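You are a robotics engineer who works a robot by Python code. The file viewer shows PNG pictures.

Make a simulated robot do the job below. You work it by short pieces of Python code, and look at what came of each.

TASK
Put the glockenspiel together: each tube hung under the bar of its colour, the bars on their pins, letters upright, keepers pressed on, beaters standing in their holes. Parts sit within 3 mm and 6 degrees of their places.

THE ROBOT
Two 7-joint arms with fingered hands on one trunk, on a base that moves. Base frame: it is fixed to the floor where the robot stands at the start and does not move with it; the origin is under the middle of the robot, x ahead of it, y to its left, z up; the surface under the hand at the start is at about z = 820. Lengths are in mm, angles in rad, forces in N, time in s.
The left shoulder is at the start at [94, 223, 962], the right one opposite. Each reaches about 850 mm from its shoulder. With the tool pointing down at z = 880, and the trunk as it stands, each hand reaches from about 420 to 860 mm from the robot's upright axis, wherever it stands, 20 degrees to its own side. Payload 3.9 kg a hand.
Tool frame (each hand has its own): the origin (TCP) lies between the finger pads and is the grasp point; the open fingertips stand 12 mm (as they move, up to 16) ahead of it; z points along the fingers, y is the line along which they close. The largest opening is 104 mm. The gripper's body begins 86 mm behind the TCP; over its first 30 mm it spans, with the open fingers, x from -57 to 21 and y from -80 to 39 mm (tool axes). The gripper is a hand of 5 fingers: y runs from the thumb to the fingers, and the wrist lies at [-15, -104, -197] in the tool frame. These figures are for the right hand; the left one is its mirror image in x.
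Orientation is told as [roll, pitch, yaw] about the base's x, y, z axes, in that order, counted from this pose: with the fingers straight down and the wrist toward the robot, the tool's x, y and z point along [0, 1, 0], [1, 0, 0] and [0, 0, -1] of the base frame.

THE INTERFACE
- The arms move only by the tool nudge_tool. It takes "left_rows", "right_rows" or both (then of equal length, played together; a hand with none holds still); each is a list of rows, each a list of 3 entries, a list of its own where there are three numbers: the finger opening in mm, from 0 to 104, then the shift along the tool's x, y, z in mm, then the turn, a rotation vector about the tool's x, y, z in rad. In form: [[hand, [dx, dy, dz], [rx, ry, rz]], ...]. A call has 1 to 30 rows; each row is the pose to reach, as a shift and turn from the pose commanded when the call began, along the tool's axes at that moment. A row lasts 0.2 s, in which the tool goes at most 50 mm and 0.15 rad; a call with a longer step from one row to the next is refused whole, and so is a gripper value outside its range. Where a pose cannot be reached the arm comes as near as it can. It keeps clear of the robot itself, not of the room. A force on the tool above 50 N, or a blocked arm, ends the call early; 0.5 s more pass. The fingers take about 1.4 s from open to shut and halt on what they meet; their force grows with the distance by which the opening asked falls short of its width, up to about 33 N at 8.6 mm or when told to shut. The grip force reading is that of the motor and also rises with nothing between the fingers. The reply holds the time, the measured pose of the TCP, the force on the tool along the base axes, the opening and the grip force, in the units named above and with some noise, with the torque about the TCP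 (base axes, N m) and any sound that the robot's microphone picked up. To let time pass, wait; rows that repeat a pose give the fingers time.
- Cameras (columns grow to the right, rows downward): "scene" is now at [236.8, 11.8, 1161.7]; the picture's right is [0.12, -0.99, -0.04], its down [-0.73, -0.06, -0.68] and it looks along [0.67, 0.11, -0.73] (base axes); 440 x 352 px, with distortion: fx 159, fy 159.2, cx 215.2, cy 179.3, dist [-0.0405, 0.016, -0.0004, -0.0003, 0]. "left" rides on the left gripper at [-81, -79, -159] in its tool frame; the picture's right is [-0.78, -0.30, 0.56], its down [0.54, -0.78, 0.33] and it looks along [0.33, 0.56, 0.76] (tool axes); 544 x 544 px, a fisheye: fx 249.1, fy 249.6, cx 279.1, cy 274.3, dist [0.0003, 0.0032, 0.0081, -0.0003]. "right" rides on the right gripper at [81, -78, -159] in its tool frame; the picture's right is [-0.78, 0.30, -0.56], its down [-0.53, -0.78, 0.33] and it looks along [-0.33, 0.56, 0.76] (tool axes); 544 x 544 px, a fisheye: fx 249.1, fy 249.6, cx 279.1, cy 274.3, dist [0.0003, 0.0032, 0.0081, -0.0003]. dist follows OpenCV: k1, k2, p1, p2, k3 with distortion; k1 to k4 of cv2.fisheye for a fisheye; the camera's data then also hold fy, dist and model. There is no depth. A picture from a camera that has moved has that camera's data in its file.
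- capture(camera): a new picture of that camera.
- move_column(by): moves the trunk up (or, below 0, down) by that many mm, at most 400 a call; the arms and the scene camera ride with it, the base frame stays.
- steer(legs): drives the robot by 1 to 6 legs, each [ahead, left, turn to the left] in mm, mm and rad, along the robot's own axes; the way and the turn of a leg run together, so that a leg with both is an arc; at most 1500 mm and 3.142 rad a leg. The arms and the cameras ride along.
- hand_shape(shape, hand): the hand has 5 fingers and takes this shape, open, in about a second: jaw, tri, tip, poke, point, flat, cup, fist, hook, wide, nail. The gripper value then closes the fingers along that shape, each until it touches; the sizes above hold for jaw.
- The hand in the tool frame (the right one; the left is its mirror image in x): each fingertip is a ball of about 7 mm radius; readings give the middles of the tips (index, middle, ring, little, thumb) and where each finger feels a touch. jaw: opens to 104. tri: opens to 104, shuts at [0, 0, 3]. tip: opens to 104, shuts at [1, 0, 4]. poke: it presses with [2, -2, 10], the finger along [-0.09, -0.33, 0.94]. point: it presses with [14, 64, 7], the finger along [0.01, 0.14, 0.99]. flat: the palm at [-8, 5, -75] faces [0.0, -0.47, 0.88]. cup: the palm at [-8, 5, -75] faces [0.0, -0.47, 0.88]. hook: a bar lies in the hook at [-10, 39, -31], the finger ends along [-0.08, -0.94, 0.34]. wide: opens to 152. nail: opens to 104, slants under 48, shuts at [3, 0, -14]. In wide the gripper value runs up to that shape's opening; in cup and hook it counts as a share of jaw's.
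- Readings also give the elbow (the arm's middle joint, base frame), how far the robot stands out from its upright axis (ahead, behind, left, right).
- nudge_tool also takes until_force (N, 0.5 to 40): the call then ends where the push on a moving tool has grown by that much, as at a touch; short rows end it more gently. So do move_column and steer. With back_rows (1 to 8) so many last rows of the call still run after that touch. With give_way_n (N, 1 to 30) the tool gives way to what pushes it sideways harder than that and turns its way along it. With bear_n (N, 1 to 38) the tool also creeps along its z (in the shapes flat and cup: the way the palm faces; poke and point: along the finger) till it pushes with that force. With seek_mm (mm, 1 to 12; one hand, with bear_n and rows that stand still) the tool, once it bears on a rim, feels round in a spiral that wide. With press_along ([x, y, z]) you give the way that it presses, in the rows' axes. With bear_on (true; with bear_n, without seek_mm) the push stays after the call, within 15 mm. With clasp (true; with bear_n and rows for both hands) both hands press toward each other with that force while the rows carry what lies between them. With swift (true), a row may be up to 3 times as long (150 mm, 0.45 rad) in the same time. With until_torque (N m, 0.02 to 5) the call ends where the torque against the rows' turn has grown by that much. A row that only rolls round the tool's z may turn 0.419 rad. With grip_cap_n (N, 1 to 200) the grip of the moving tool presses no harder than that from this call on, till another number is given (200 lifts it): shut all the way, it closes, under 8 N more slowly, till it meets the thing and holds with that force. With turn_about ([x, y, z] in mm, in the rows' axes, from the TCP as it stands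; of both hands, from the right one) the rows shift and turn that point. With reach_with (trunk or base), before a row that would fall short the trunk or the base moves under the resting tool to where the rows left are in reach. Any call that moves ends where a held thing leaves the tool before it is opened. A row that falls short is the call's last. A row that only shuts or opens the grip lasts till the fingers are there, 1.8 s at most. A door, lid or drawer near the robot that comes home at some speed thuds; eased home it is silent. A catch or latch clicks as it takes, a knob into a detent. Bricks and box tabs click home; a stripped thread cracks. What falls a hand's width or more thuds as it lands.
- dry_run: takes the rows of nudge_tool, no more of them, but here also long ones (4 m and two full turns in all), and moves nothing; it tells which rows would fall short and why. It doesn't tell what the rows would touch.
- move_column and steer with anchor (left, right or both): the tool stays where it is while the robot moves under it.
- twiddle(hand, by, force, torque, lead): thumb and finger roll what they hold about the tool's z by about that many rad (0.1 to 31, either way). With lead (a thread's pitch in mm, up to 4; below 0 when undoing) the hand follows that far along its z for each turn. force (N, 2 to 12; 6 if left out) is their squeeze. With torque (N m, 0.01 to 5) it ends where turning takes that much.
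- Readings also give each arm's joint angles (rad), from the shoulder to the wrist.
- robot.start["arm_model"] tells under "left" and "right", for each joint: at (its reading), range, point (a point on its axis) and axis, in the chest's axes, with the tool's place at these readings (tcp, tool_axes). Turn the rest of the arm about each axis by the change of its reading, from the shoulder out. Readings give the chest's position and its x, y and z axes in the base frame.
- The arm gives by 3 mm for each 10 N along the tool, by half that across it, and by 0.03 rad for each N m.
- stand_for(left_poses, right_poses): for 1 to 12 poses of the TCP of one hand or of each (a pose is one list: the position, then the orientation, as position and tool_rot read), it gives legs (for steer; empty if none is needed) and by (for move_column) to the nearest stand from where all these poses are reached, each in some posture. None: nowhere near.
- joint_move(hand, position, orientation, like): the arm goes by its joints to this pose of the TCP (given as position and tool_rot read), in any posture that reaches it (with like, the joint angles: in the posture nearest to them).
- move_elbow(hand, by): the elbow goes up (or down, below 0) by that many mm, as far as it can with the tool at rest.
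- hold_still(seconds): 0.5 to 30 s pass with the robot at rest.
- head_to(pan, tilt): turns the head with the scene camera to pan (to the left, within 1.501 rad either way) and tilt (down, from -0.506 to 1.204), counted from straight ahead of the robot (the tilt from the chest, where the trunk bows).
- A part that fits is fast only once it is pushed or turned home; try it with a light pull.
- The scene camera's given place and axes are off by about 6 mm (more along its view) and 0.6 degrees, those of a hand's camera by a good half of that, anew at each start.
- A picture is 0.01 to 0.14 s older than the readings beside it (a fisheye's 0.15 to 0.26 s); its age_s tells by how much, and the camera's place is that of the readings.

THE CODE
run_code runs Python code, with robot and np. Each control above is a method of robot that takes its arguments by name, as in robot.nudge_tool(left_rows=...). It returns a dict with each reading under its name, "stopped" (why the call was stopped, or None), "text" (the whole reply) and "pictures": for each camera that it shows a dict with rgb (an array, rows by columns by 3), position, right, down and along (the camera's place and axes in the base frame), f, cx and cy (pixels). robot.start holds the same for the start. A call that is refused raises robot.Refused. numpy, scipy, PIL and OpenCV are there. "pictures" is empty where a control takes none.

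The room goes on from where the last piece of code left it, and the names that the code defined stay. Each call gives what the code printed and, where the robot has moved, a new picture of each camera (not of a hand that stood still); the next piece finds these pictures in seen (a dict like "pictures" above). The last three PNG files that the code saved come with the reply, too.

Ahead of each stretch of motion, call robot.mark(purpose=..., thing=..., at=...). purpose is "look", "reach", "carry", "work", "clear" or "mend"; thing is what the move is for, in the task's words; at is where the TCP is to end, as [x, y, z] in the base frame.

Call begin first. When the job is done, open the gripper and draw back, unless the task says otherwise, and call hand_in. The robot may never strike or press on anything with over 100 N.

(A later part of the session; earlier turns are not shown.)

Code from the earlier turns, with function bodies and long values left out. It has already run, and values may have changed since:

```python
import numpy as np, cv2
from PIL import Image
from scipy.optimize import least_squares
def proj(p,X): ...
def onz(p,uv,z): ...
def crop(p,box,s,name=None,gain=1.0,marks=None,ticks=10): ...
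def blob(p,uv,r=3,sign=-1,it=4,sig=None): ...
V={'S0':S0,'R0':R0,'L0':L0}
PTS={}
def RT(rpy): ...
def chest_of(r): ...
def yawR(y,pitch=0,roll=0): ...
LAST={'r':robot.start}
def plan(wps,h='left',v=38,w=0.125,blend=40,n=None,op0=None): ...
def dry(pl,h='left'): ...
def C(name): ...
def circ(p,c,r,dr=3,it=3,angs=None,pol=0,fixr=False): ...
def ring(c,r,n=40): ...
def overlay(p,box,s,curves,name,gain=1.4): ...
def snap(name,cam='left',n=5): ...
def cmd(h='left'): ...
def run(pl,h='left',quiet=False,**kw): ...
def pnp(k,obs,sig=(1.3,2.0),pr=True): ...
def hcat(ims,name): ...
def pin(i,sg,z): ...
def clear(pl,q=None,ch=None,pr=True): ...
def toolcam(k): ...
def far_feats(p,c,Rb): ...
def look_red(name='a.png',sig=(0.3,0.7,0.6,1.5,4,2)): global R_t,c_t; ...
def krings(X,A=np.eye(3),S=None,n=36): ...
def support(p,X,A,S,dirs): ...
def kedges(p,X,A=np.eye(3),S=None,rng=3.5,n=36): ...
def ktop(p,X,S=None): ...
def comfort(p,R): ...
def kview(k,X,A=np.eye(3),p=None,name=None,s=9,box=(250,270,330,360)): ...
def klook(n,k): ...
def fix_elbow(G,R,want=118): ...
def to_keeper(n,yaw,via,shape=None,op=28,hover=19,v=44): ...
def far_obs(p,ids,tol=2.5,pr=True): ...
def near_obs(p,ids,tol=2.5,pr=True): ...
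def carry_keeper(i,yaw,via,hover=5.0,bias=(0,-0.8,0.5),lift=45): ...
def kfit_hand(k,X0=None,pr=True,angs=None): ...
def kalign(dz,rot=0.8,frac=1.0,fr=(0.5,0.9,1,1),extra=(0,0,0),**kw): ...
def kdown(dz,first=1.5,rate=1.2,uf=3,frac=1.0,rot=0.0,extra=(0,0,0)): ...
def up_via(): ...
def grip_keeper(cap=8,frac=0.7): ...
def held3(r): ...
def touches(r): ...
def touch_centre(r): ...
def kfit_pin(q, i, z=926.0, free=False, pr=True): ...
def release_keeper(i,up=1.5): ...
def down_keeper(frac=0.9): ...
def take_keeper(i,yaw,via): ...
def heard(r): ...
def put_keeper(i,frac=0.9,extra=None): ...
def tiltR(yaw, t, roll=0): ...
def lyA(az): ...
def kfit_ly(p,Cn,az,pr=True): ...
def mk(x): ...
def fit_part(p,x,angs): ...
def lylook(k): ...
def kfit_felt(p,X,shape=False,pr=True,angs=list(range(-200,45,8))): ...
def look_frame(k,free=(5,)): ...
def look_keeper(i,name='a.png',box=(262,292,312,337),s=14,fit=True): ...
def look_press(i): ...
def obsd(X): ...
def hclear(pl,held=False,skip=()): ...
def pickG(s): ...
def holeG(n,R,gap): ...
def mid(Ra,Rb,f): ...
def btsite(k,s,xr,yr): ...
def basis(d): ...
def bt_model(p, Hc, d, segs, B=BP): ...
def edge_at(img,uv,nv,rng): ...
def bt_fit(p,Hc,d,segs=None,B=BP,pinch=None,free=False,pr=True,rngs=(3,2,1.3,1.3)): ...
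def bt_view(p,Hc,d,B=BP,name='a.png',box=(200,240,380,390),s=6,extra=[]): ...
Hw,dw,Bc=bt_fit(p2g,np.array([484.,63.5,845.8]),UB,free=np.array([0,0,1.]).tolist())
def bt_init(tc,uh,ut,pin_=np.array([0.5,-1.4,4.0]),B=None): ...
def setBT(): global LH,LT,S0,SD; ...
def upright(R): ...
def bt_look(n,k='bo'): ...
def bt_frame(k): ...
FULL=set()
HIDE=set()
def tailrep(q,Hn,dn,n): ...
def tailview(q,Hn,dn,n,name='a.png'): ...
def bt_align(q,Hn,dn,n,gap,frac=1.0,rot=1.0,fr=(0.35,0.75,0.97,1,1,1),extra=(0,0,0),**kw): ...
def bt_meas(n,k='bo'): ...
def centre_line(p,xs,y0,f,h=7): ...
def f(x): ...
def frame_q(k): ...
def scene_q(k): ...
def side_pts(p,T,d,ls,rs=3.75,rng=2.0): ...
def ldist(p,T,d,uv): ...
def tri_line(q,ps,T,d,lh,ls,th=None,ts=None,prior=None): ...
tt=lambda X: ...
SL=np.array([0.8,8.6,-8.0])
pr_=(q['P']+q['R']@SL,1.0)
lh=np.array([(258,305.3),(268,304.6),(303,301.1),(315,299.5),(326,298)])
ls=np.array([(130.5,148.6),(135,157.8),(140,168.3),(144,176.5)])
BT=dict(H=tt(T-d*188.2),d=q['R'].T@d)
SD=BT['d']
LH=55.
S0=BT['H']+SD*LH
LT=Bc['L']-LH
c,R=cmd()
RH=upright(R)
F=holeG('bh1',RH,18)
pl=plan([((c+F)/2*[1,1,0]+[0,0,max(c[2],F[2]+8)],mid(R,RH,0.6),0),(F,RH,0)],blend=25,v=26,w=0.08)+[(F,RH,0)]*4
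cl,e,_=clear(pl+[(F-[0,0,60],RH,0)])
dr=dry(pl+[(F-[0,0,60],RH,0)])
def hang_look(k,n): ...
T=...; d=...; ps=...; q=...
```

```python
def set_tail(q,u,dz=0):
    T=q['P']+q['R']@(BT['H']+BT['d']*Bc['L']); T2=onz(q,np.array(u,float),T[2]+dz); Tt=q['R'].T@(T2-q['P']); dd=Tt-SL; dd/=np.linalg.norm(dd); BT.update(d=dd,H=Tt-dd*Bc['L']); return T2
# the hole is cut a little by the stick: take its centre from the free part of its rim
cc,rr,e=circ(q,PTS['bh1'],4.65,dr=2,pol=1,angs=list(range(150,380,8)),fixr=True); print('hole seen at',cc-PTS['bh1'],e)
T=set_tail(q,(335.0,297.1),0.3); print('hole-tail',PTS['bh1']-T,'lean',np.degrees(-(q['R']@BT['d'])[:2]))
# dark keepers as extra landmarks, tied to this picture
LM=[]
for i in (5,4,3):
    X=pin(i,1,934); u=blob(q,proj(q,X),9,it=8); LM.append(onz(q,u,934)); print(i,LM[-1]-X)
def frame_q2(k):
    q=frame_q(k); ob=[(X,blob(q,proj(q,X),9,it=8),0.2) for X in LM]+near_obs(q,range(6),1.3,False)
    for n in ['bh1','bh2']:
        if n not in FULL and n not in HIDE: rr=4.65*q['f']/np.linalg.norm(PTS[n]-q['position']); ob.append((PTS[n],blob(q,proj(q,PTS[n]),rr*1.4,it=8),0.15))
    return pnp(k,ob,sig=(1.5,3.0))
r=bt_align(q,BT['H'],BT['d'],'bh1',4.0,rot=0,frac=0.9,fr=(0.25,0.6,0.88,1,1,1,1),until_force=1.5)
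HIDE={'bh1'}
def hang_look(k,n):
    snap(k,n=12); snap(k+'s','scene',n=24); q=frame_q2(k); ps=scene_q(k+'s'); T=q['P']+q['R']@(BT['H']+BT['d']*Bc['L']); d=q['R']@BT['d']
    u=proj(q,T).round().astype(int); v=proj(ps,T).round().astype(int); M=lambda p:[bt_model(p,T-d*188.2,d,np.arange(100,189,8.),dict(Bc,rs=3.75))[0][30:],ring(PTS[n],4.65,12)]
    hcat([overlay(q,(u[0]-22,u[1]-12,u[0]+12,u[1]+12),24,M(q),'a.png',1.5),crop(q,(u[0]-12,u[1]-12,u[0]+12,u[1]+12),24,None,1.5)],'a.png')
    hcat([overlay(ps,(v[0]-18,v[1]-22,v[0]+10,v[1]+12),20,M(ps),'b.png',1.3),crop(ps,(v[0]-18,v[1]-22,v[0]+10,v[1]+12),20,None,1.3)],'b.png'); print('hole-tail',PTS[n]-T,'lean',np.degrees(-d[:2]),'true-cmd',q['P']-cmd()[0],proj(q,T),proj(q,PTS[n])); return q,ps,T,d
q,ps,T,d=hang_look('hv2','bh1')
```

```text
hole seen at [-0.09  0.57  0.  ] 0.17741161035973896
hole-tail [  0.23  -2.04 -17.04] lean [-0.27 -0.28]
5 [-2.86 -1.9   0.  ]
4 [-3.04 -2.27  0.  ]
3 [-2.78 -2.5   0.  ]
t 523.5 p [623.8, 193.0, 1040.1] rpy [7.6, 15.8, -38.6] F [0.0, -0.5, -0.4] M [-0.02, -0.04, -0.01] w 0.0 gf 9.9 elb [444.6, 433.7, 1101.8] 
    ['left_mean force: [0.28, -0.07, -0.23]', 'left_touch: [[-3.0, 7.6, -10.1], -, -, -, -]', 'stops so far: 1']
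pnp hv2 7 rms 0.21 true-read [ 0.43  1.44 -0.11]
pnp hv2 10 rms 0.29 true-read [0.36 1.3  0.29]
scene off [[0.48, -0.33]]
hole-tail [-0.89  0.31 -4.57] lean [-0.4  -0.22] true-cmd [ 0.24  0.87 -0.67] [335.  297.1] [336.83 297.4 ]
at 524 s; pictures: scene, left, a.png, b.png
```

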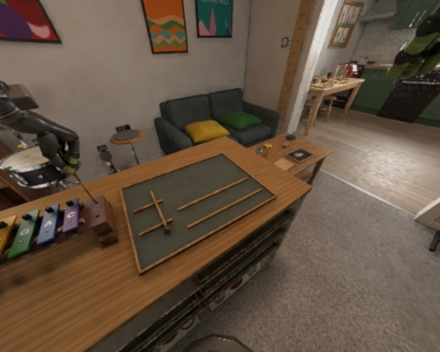

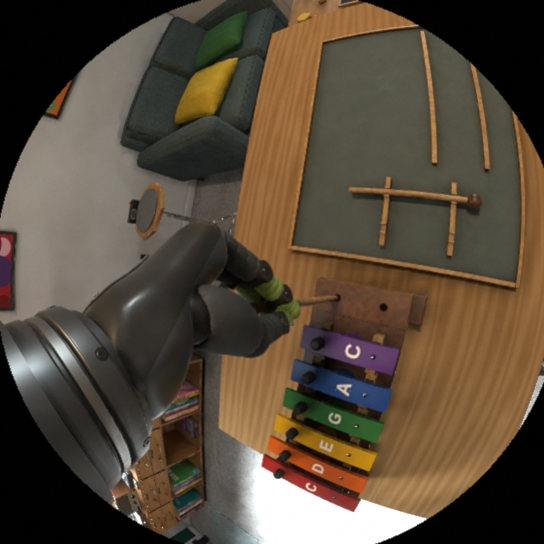

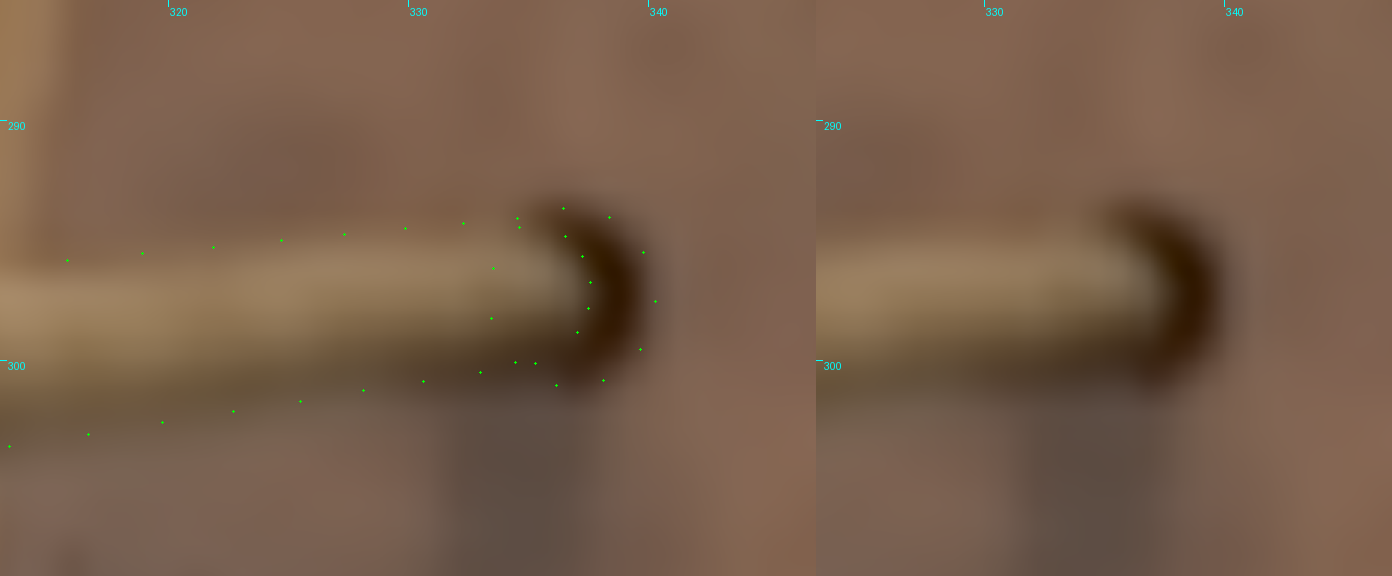

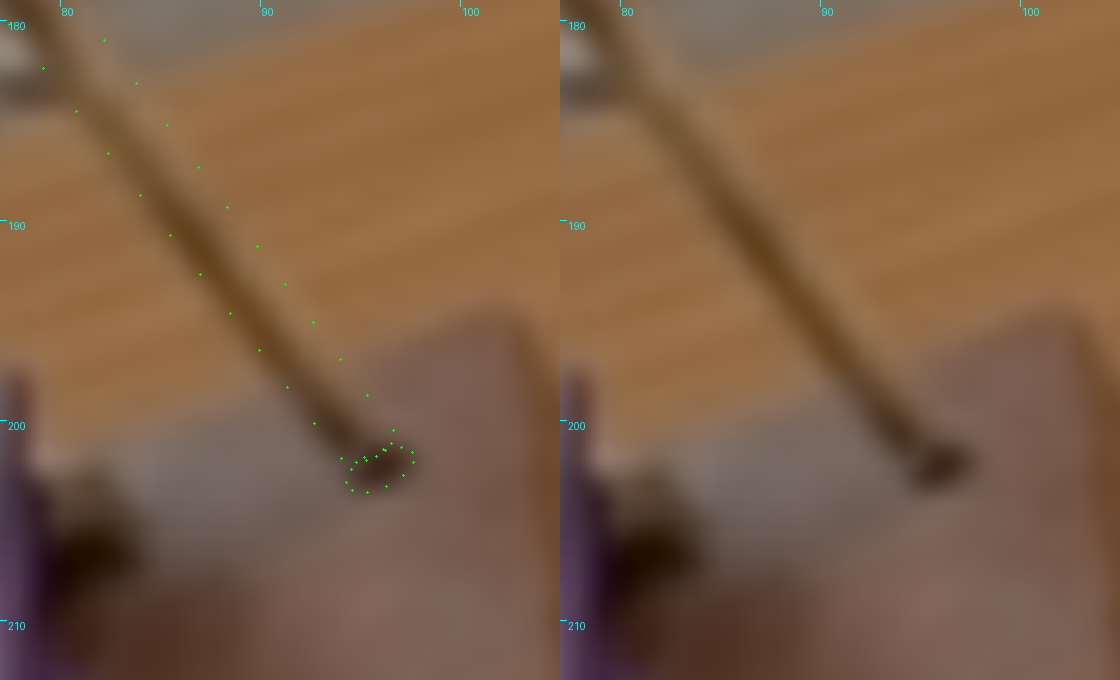

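```python
c,R=cmd(); dd=np.array([-0.35,0.1,0])
r=run([(c+dd-[0,0,z],R,0) for z in (1.2,2.8,4.4,6.0,7.8,9.5,10.5,10.5,10.5)],until_force=1.3); print(r['left_fingertips'])
q,ps,T,d=hang_look('hv3','bh1')
```

```text
t 525.5 p [622.9, 192.8, 1030.0] rpy [7.7, 15.9, -38.6] F [0.0, 0.2, -0.5] M [-0.01, 0.07, 0.0] w 0.0 gf 10.1 elb [441.5, 438.7, 1101.0] 
    ['left_mean force: [-0.33, 0.01, -0.22]', 'left_touch: [[-2.6, 8.7, -10.0], -, -, -, -]', 'stops so far: 1']
[[-8.1, 2.0, 2.6], [10.4, 2.0, 2.4], [25.4, -4.0, -65.9], [37.4, -5.7, -71.7], [-0.8, -0.9, 1.0]]
pnp hv3 6 rms 0.22 true-read [ 0.9   1.54 -0.45]
pnp hv3 9 rms 0.39 true-read [ 0.93  1.52 -0.27]
scene off [[0.45, -0.27]]
hole-tail [-0.4   0.16  6.11] lean [-0.34 -0.28] true-cmd [ 0.26  0.78 -0.83] [335.  297.1] [333.49 297.57]
at 526 s; pictures: scene, left, a.png, b.png
```

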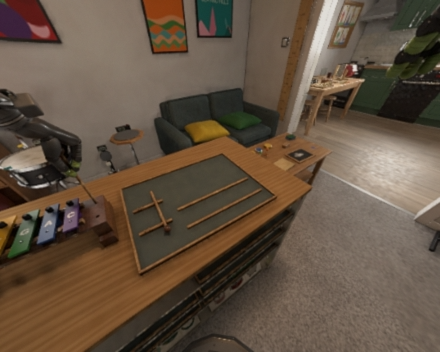

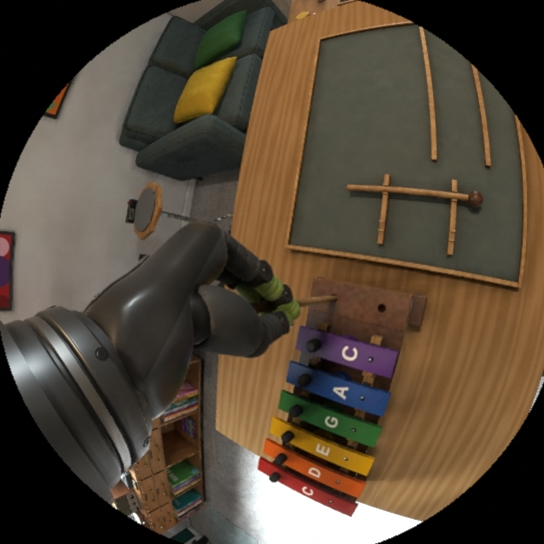

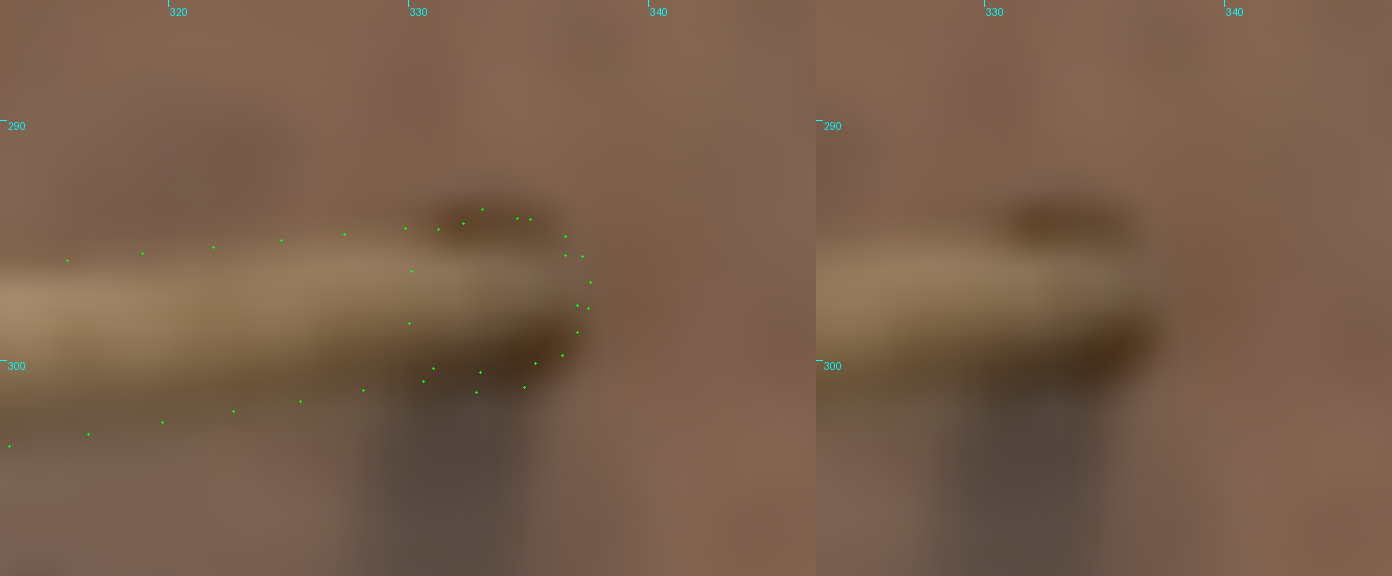

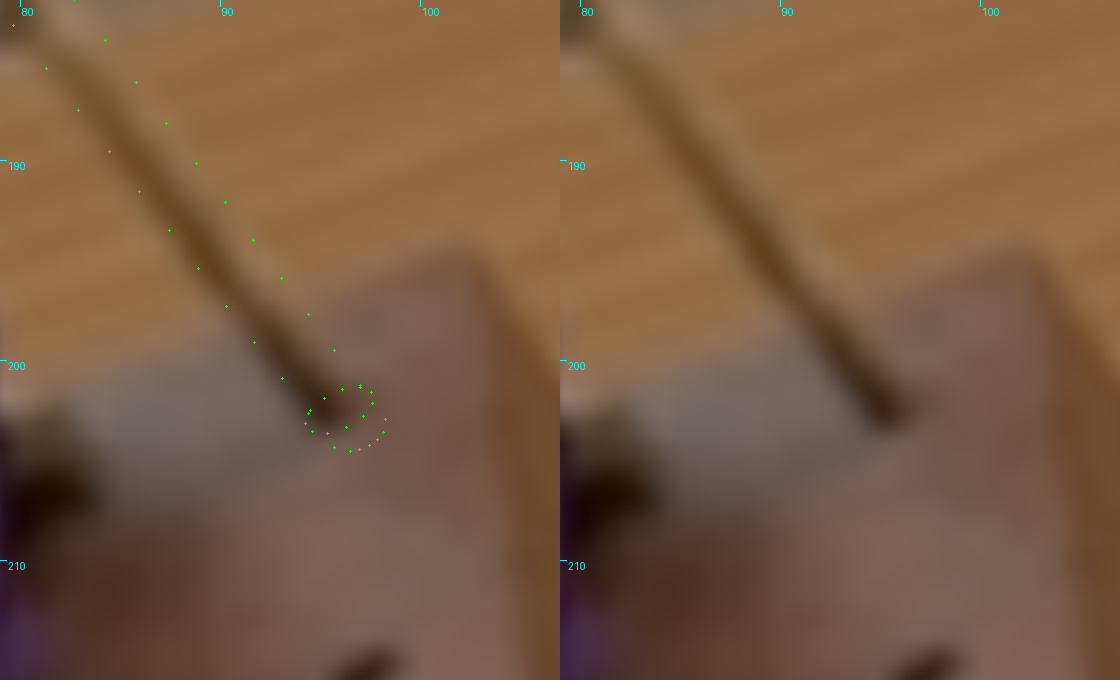

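```python
ims=[crop(toolcam(k),(205,275,345,320),9,None,1.8) for k in ('hv2','hv3')]
o=Image.new('RGB',(ims[0].width,ims[0].height*2)); o.paste(ims[0],(0,0)); o.paste(ims[1],(0,ims[0].height)); o.save('a.png')
ims=[]
for k in ('hv2','hv3'):
    p_=C(k+'s'); rd=V[k]['read']; P=np.array(rd['left_position']); R=RT(rd['left_tool_rot']); Hh=P+R@BT['H']; u=proj(p_,Hh).round().astype(int)
    ims.append(overlay(p_,(u[0]-22,u[1]-20,u[0]+30,u[1]+36),13,[bt_model(p_,Hh,R@BT['d'],np.arange(12,80,8.),Bc)[0]],'t.png',2.2))
hcat(ims,'b.png')
```

```text
at 526 s; pictures: a.png, t.png, b.png
```

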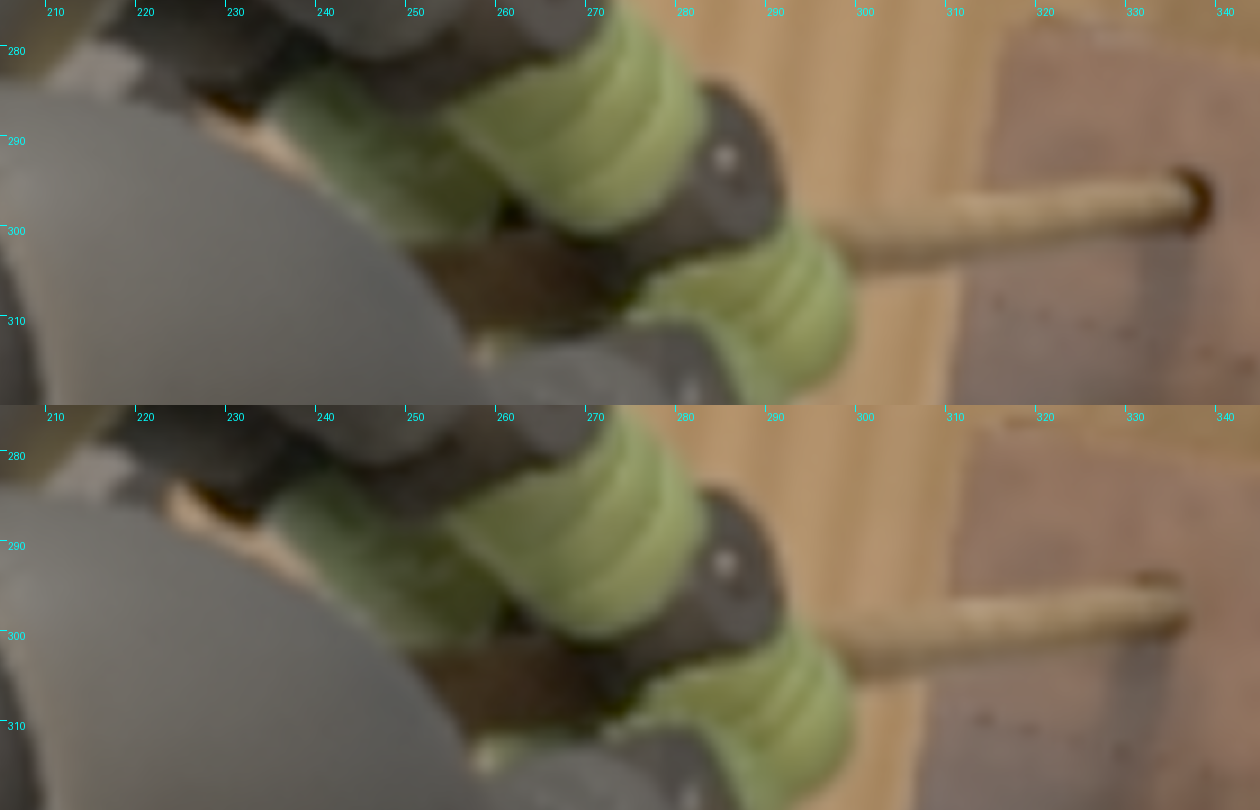

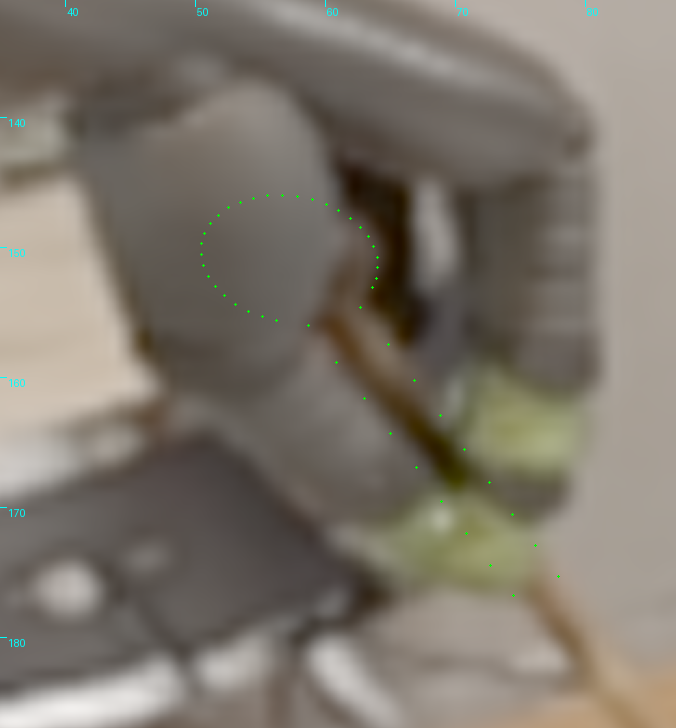

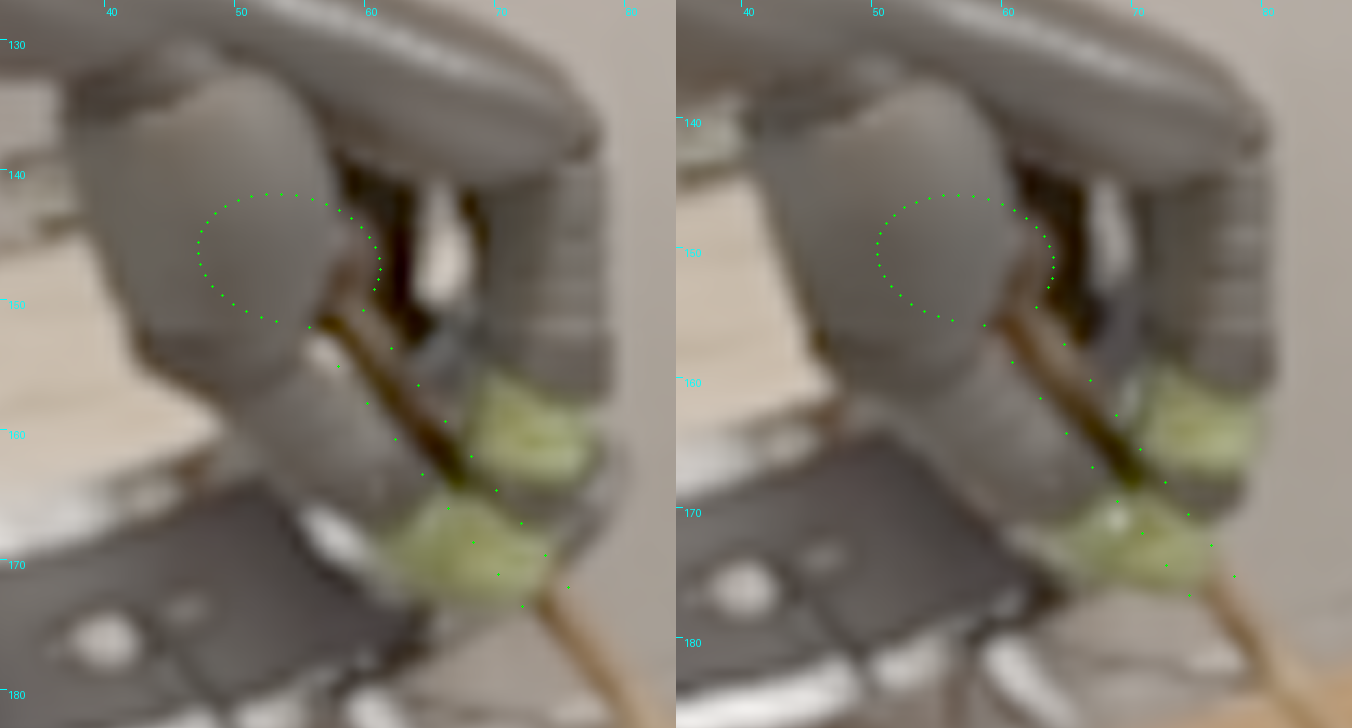

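```python
c,R=cmd(); dd=np.array([0,-0.4,0])
r=run([(c+dd-[0,0,z],R,0) for z in (2,5,8,11,14,17,20,23,26,28,28,28)],until_force=1.2); print(r['left_fingertips'])
def headview(ks):
    ims=[]
    for k in ks:
        p_=C(k+'s'); rd=V[k]['read']; P=np.array(rd['left_position']); R=RT(rd['left_tool_rot']); Hh=P+R@BT['H']; u=proj(p_,Hh).round().astype(int)
        ims.append(overlay(p_,(u[0]-22,u[1]-20,u[0]+30,u[1]+36),13,[bt_model(p_,Hh,R@BT['d'],np.arange(12,80,8.),Bc)[0]],'t.png',2.2))
    hcat(ims,'c.png')
q,ps,T,d=hang_look('hv4','bh1'); headview(['hv3','hv4']); crop(toolcam('hv4'),(205,275,345,320),9,'b.png',1.8)
```

```text
t 528.1 p [625.3, 193.9, 1000.9] rpy [7.6, 15.9, -38.6] F [0.3, -0.5, -0.5] M [0.0, 0.04, 0.0] w 0.0 gf 10.2 elb [437.8, 445.6, 1086.2] 
    ['left_mean force: [-0.08, -0.24, -0.38]', 'left_touch: [[-2.7, 8.4, -10.3], -, -, -, -]', 'stops so far: 1']
[[-8.1, 2.0, 2.6], [10.4, 2.0, 2.4], [25.4, -4.0, -65.9], [37.4, -5.7, -71.7], [-0.8, -0.9, 1.0]]
pnp hv4 7 rms 0.25 true-read [-0.37  1.2   0.63]
pnp hv4 10 rms 0.45 true-read [-0.67  1.29  1.87]
scene off [[0.47, -0.32]]
hole-tail [-1.27 -0.28 33.04] lean [-0.36 -0.09] true-cmd [1.06 2.05 0.22] [335.  297.1] [325.71 298.53]
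at 528 s; pictures: scene, left, t.png, c.png, b.png
```

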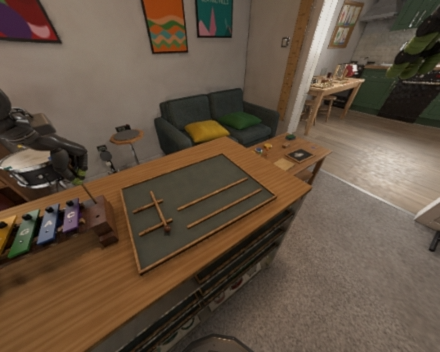

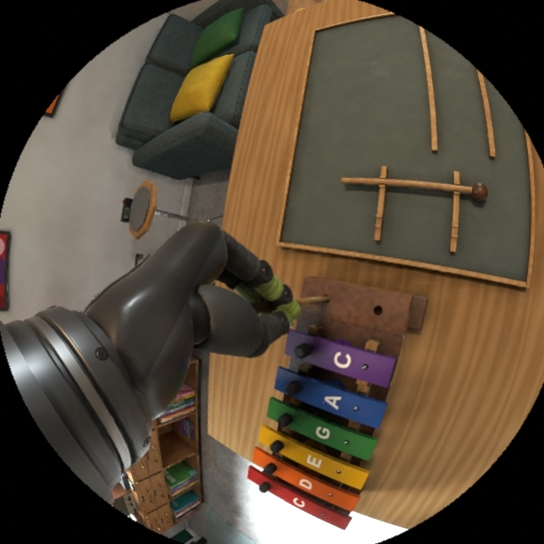

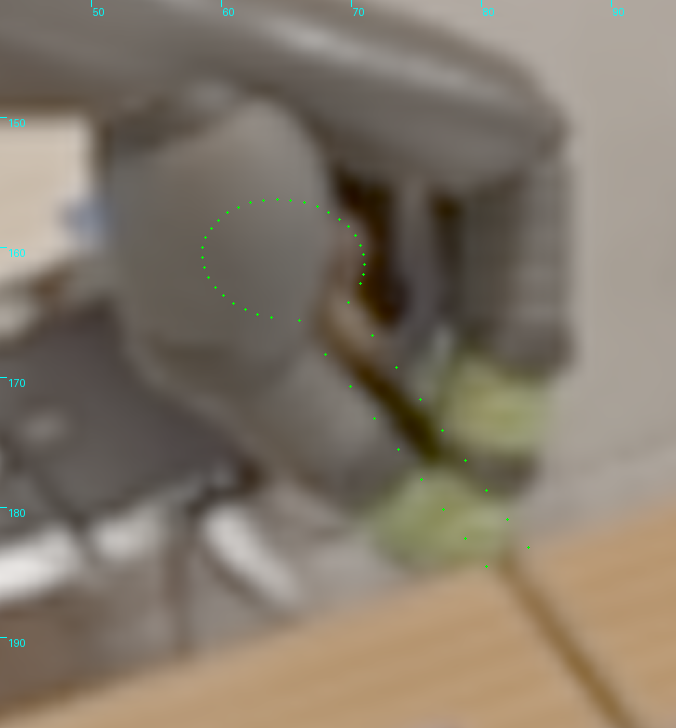

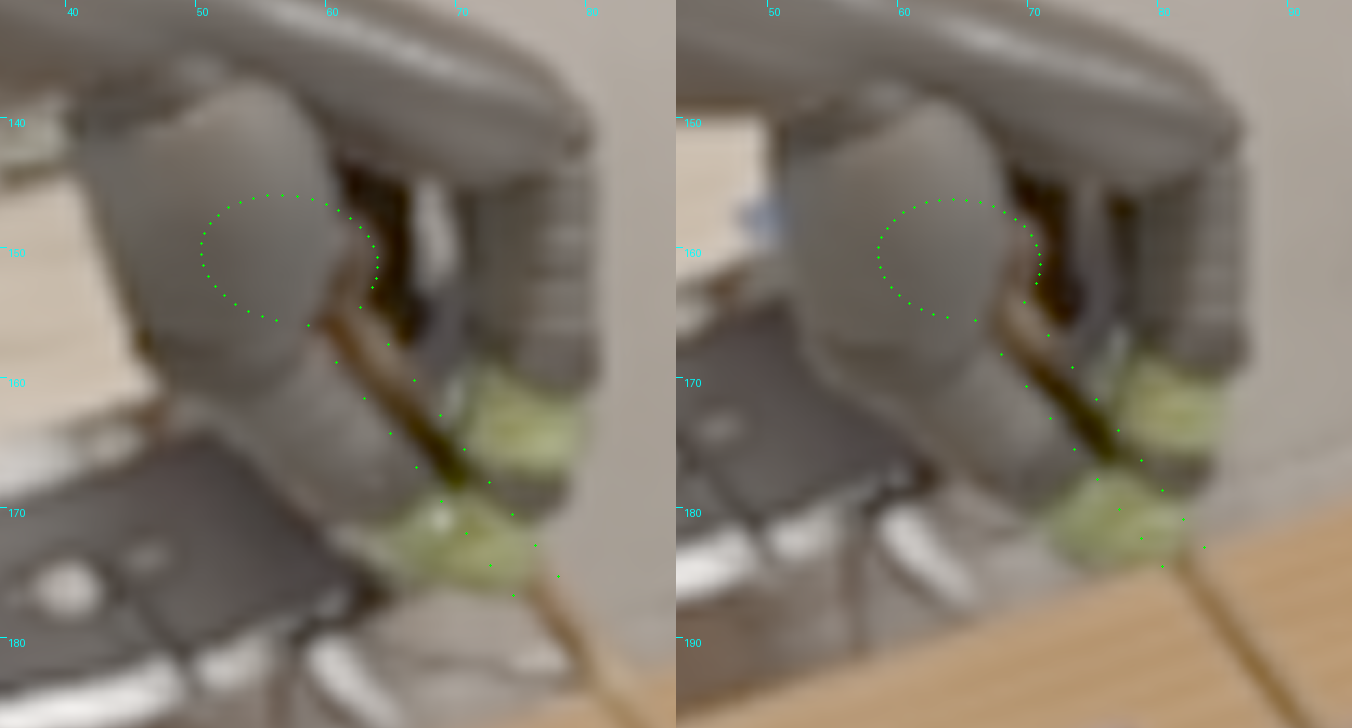

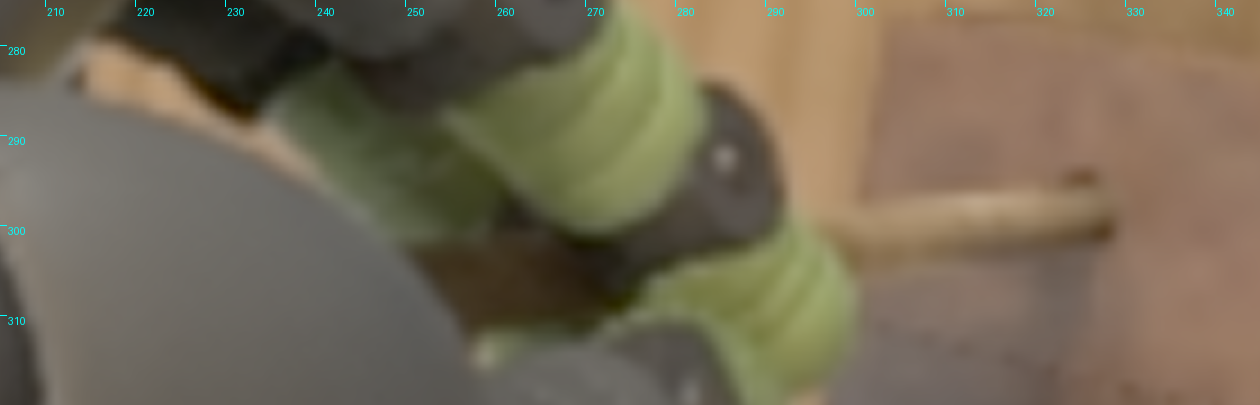

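```python
c,R=cmd(); dd=np.array([-0.6,-0.6,0])
r=run([(c+dd-[0,0,z],R,0) for z in (1.5,4,6.5,8,8,8,8)],until_force=1.2); print(r['left_fingertips'])
q,ps,T,d=hang_look('hv5','bh1'); headview(['hv4','hv5']); crop(toolcam('hv5'),(205,275,345,320),9,'b.png',1.8)
```

```text
t 529.8 p [624.5, 192.7, 993.3] rpy [7.6, 15.9, -38.6] F [0.5, -0.4, -0.4] M [0.05, 0.0, 0.02] w 0.0 gf 10.2 elb [433.4, 447.6, 1088.3] 
    ['left_mean force: [0.09, -0.23, -0.23]', 'left_touch: [[-3.1, 8.1, -10.1], -, -, -, -]', 'stops so far: 1']
[[-8.1, 2.0, 2.6], [10.4, 2.0, 2.4], [25.4, -4.0, -65.9], [37.4, -5.7, -71.7], [-0.8, -0.9, 1.0]]
pnp hv5 6 rms 0.17 true-read [-0.75  1.42 -0.15]
pnp hv5 9 rms 0.43 true-read [-1.18  1.43  1.74]
scene off [[0.49, -0.34]]
hole-tail [-0.02  0.71 40.78] lean [-0.4  -0.12] true-cmd [0.35 1.59 0.48] [335.  297.1] [321.7  299.36]
at 530 s; pictures: scene, left, t.png, c.png, b.png
```

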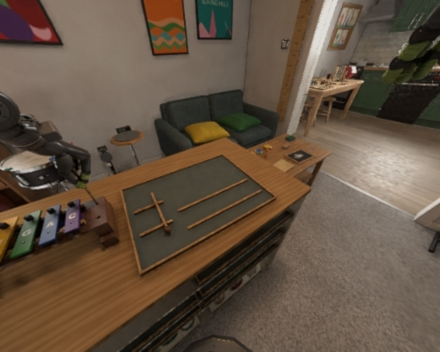

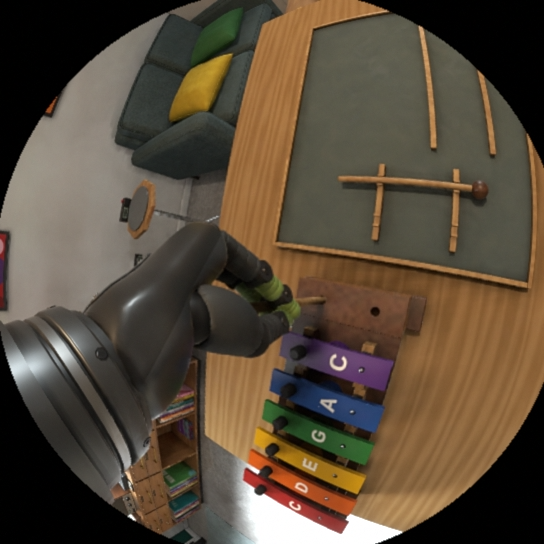

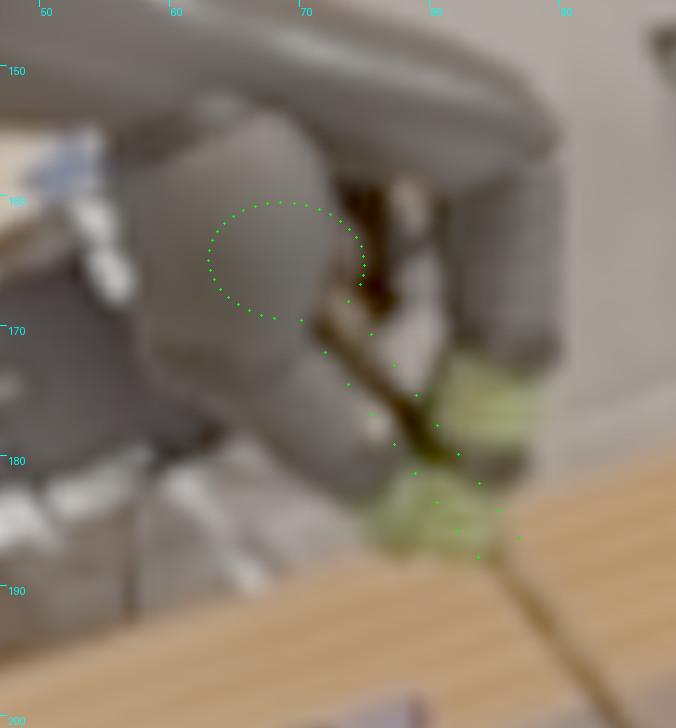

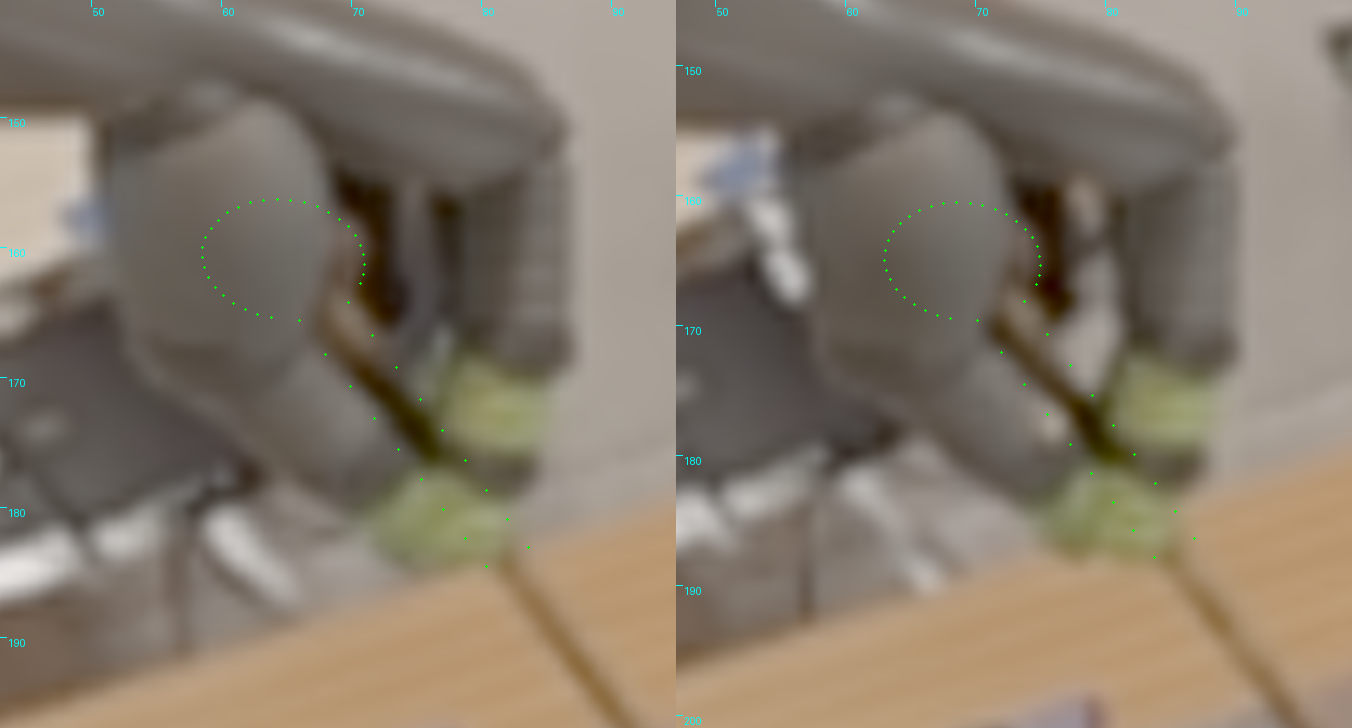

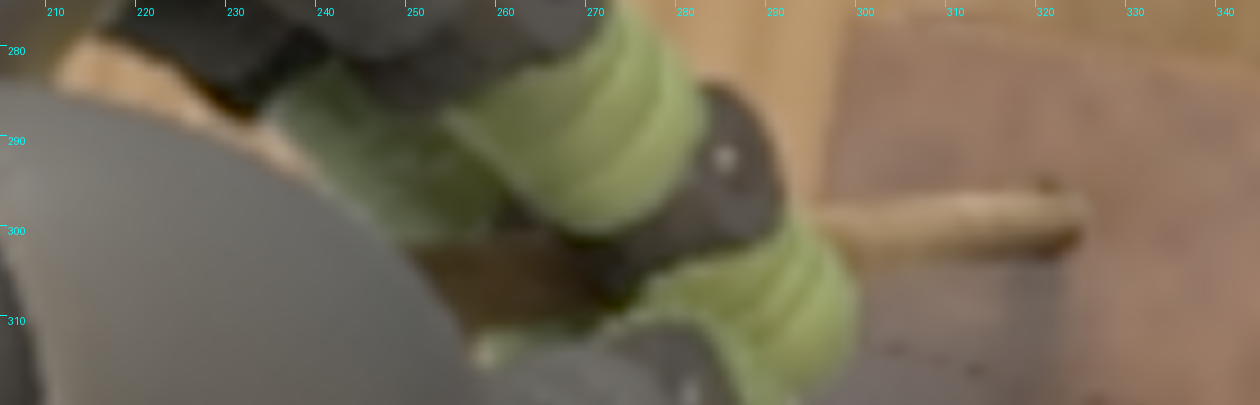

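```python
c,R=cmd(); dd=np.array([0,0,0])
r=run([(c+dd-[0,0,z],R,0) for z in (2,5,8,11,14,17,20,23,25,25,25)],until_force=1.1); print(r['left_fingertips'])
q,ps,T,d=hang_look('hv6','bh1'); headview(['hv5','hv6']); crop(toolcam('hv6'),(205,275,345,320),9,'b.png',1.8)
```

```text
t 531.4 p [624.1, 192.0, 985.3] rpy [7.6, 15.9, -38.6] F [-0.4, 0.7, -0.6] M [-0.03, 0.01, -0.02] w 0.0 gf 10.1 elb [432.1, 450.3, 1088.3] STOP: stopped in row 5 (left hand): the force on the tool changed by as much as was asked; the commanded pose now li
    ['left_touch: [[-3.4, 9.2, -10.5], -, -, -, -]', 'stops so far: 1']
[[-8.1, 1.5, 3.2], [10.4, 2.0, 2.4], [25.4, -4.0, -65.9], [37.4, -5.7, -71.7], [-0.8, -0.9, 1.0]]
pnp hv6 7 rms 0.29 true-read [-0.15  1.14 -0.42]
pnp hv6 10 rms 0.43 true-read [-0.54  1.17  1.56]
scene off [[0.6, -0.37]]
hole-tail [-0.44  1.89 48.93] lean [-0.47 -0.02] true-cmd [0.59 0.63 1.56] [335.  297.1] [318.6  300.84]
at 531 s; pictures: scene, left, t.png, c.png, b.png
```

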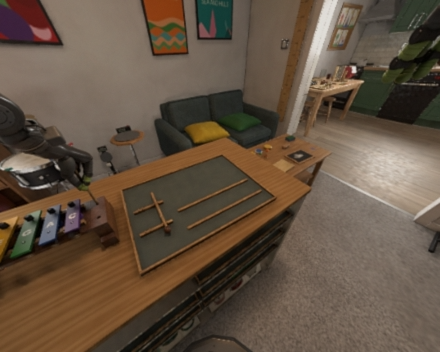

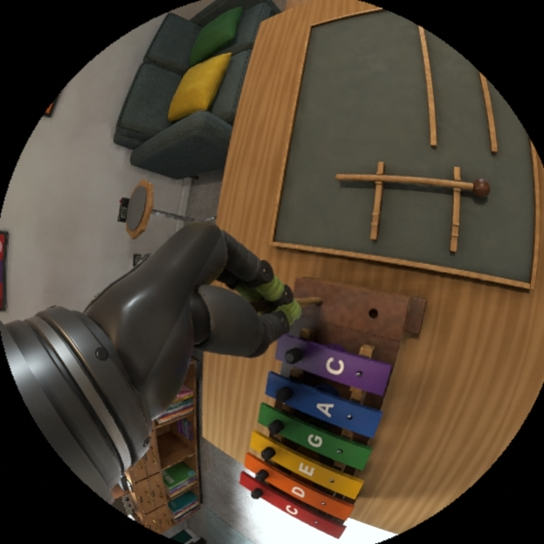

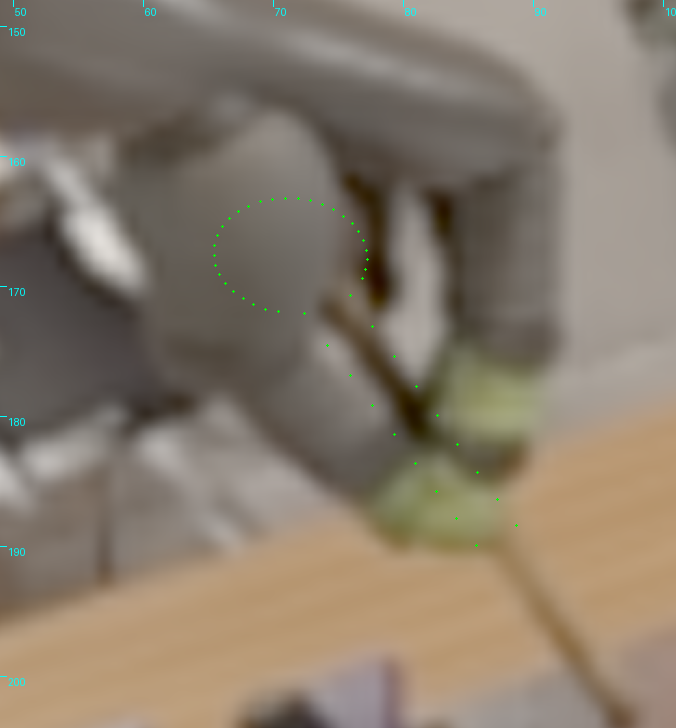

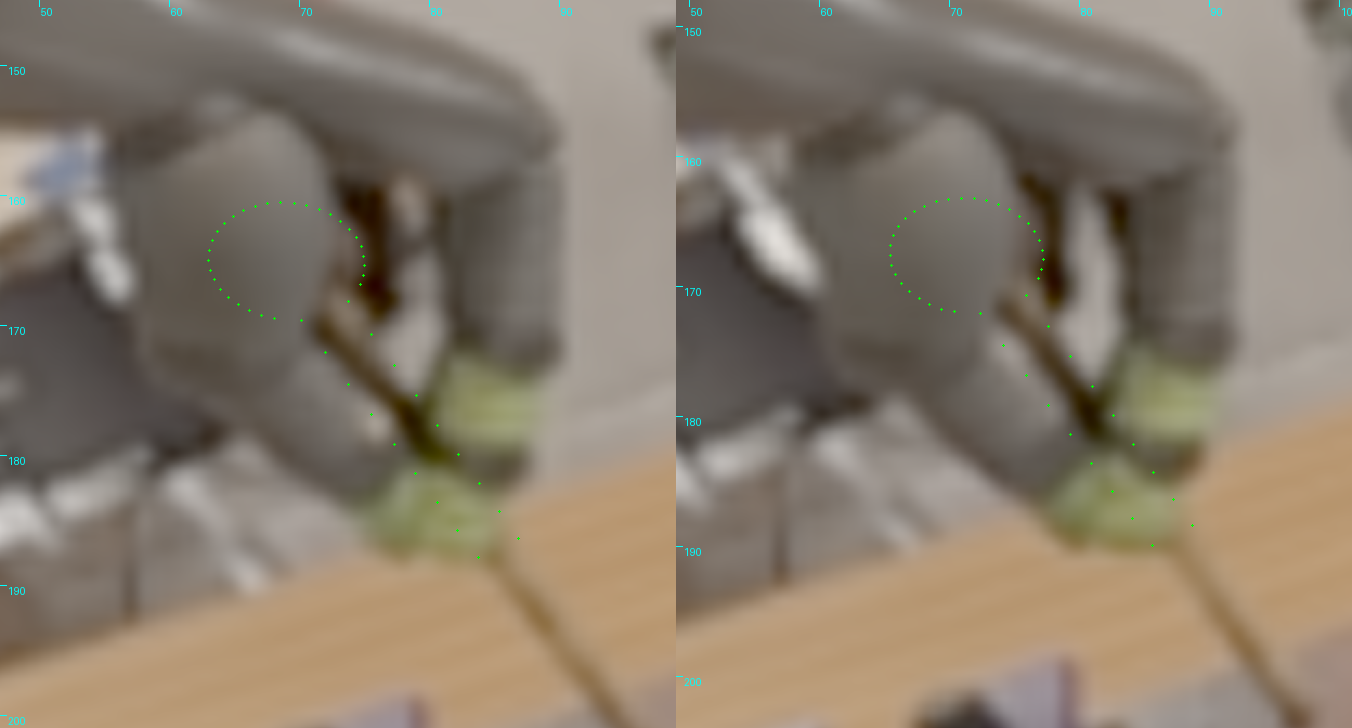

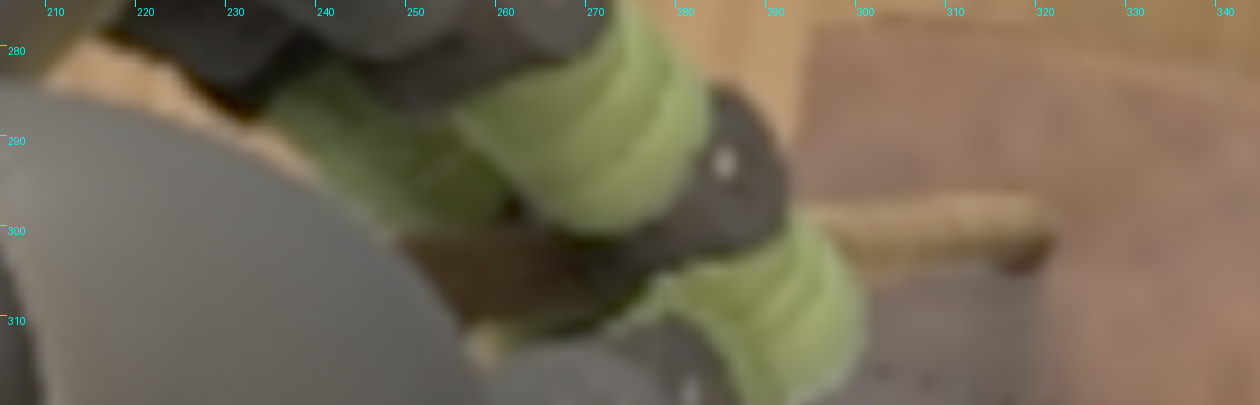

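```python
c,R=cmd(); up=-R[:,2]; robot.mark(purpose='clear',thing='beater',at=(c+up*92).round().tolist())
r=run([(c,R,o) for o in (8,16,25,36,46,52,52)]); print(r['left_fingertips'])
snap('rel1',n=6); snap('rel1s','scene',n=12); crop(toolcam('rel1'),(190,230,360,390),6,'a.png',1.9); crop(C('rel1s'),(45,135,125,220),10,'b.png',1.9)
```

```text
t 534.7 p [624.1, 192.0, 985.1] rpy [7.6, 15.9, -38.6] F [-0.6, -0.5, -0.3] M [-0.01, 0.01, -0.03] w 50.7 gf 0.1 elb [435.5, 450.2, 1085.9] 
    ['left_mean force: [-0.23, 0.62, 0.15]', 'stops so far: 1']
[[-9.3, 33.4, 3.8], [8.0, 33.2, 4.1], [24.8, -7.4, -56.7], [35.7, -9.2, -62.7], [-0.6, -33.8, 3.1]]
at 535 s; pictures: scene, left, a.png, b.png
```

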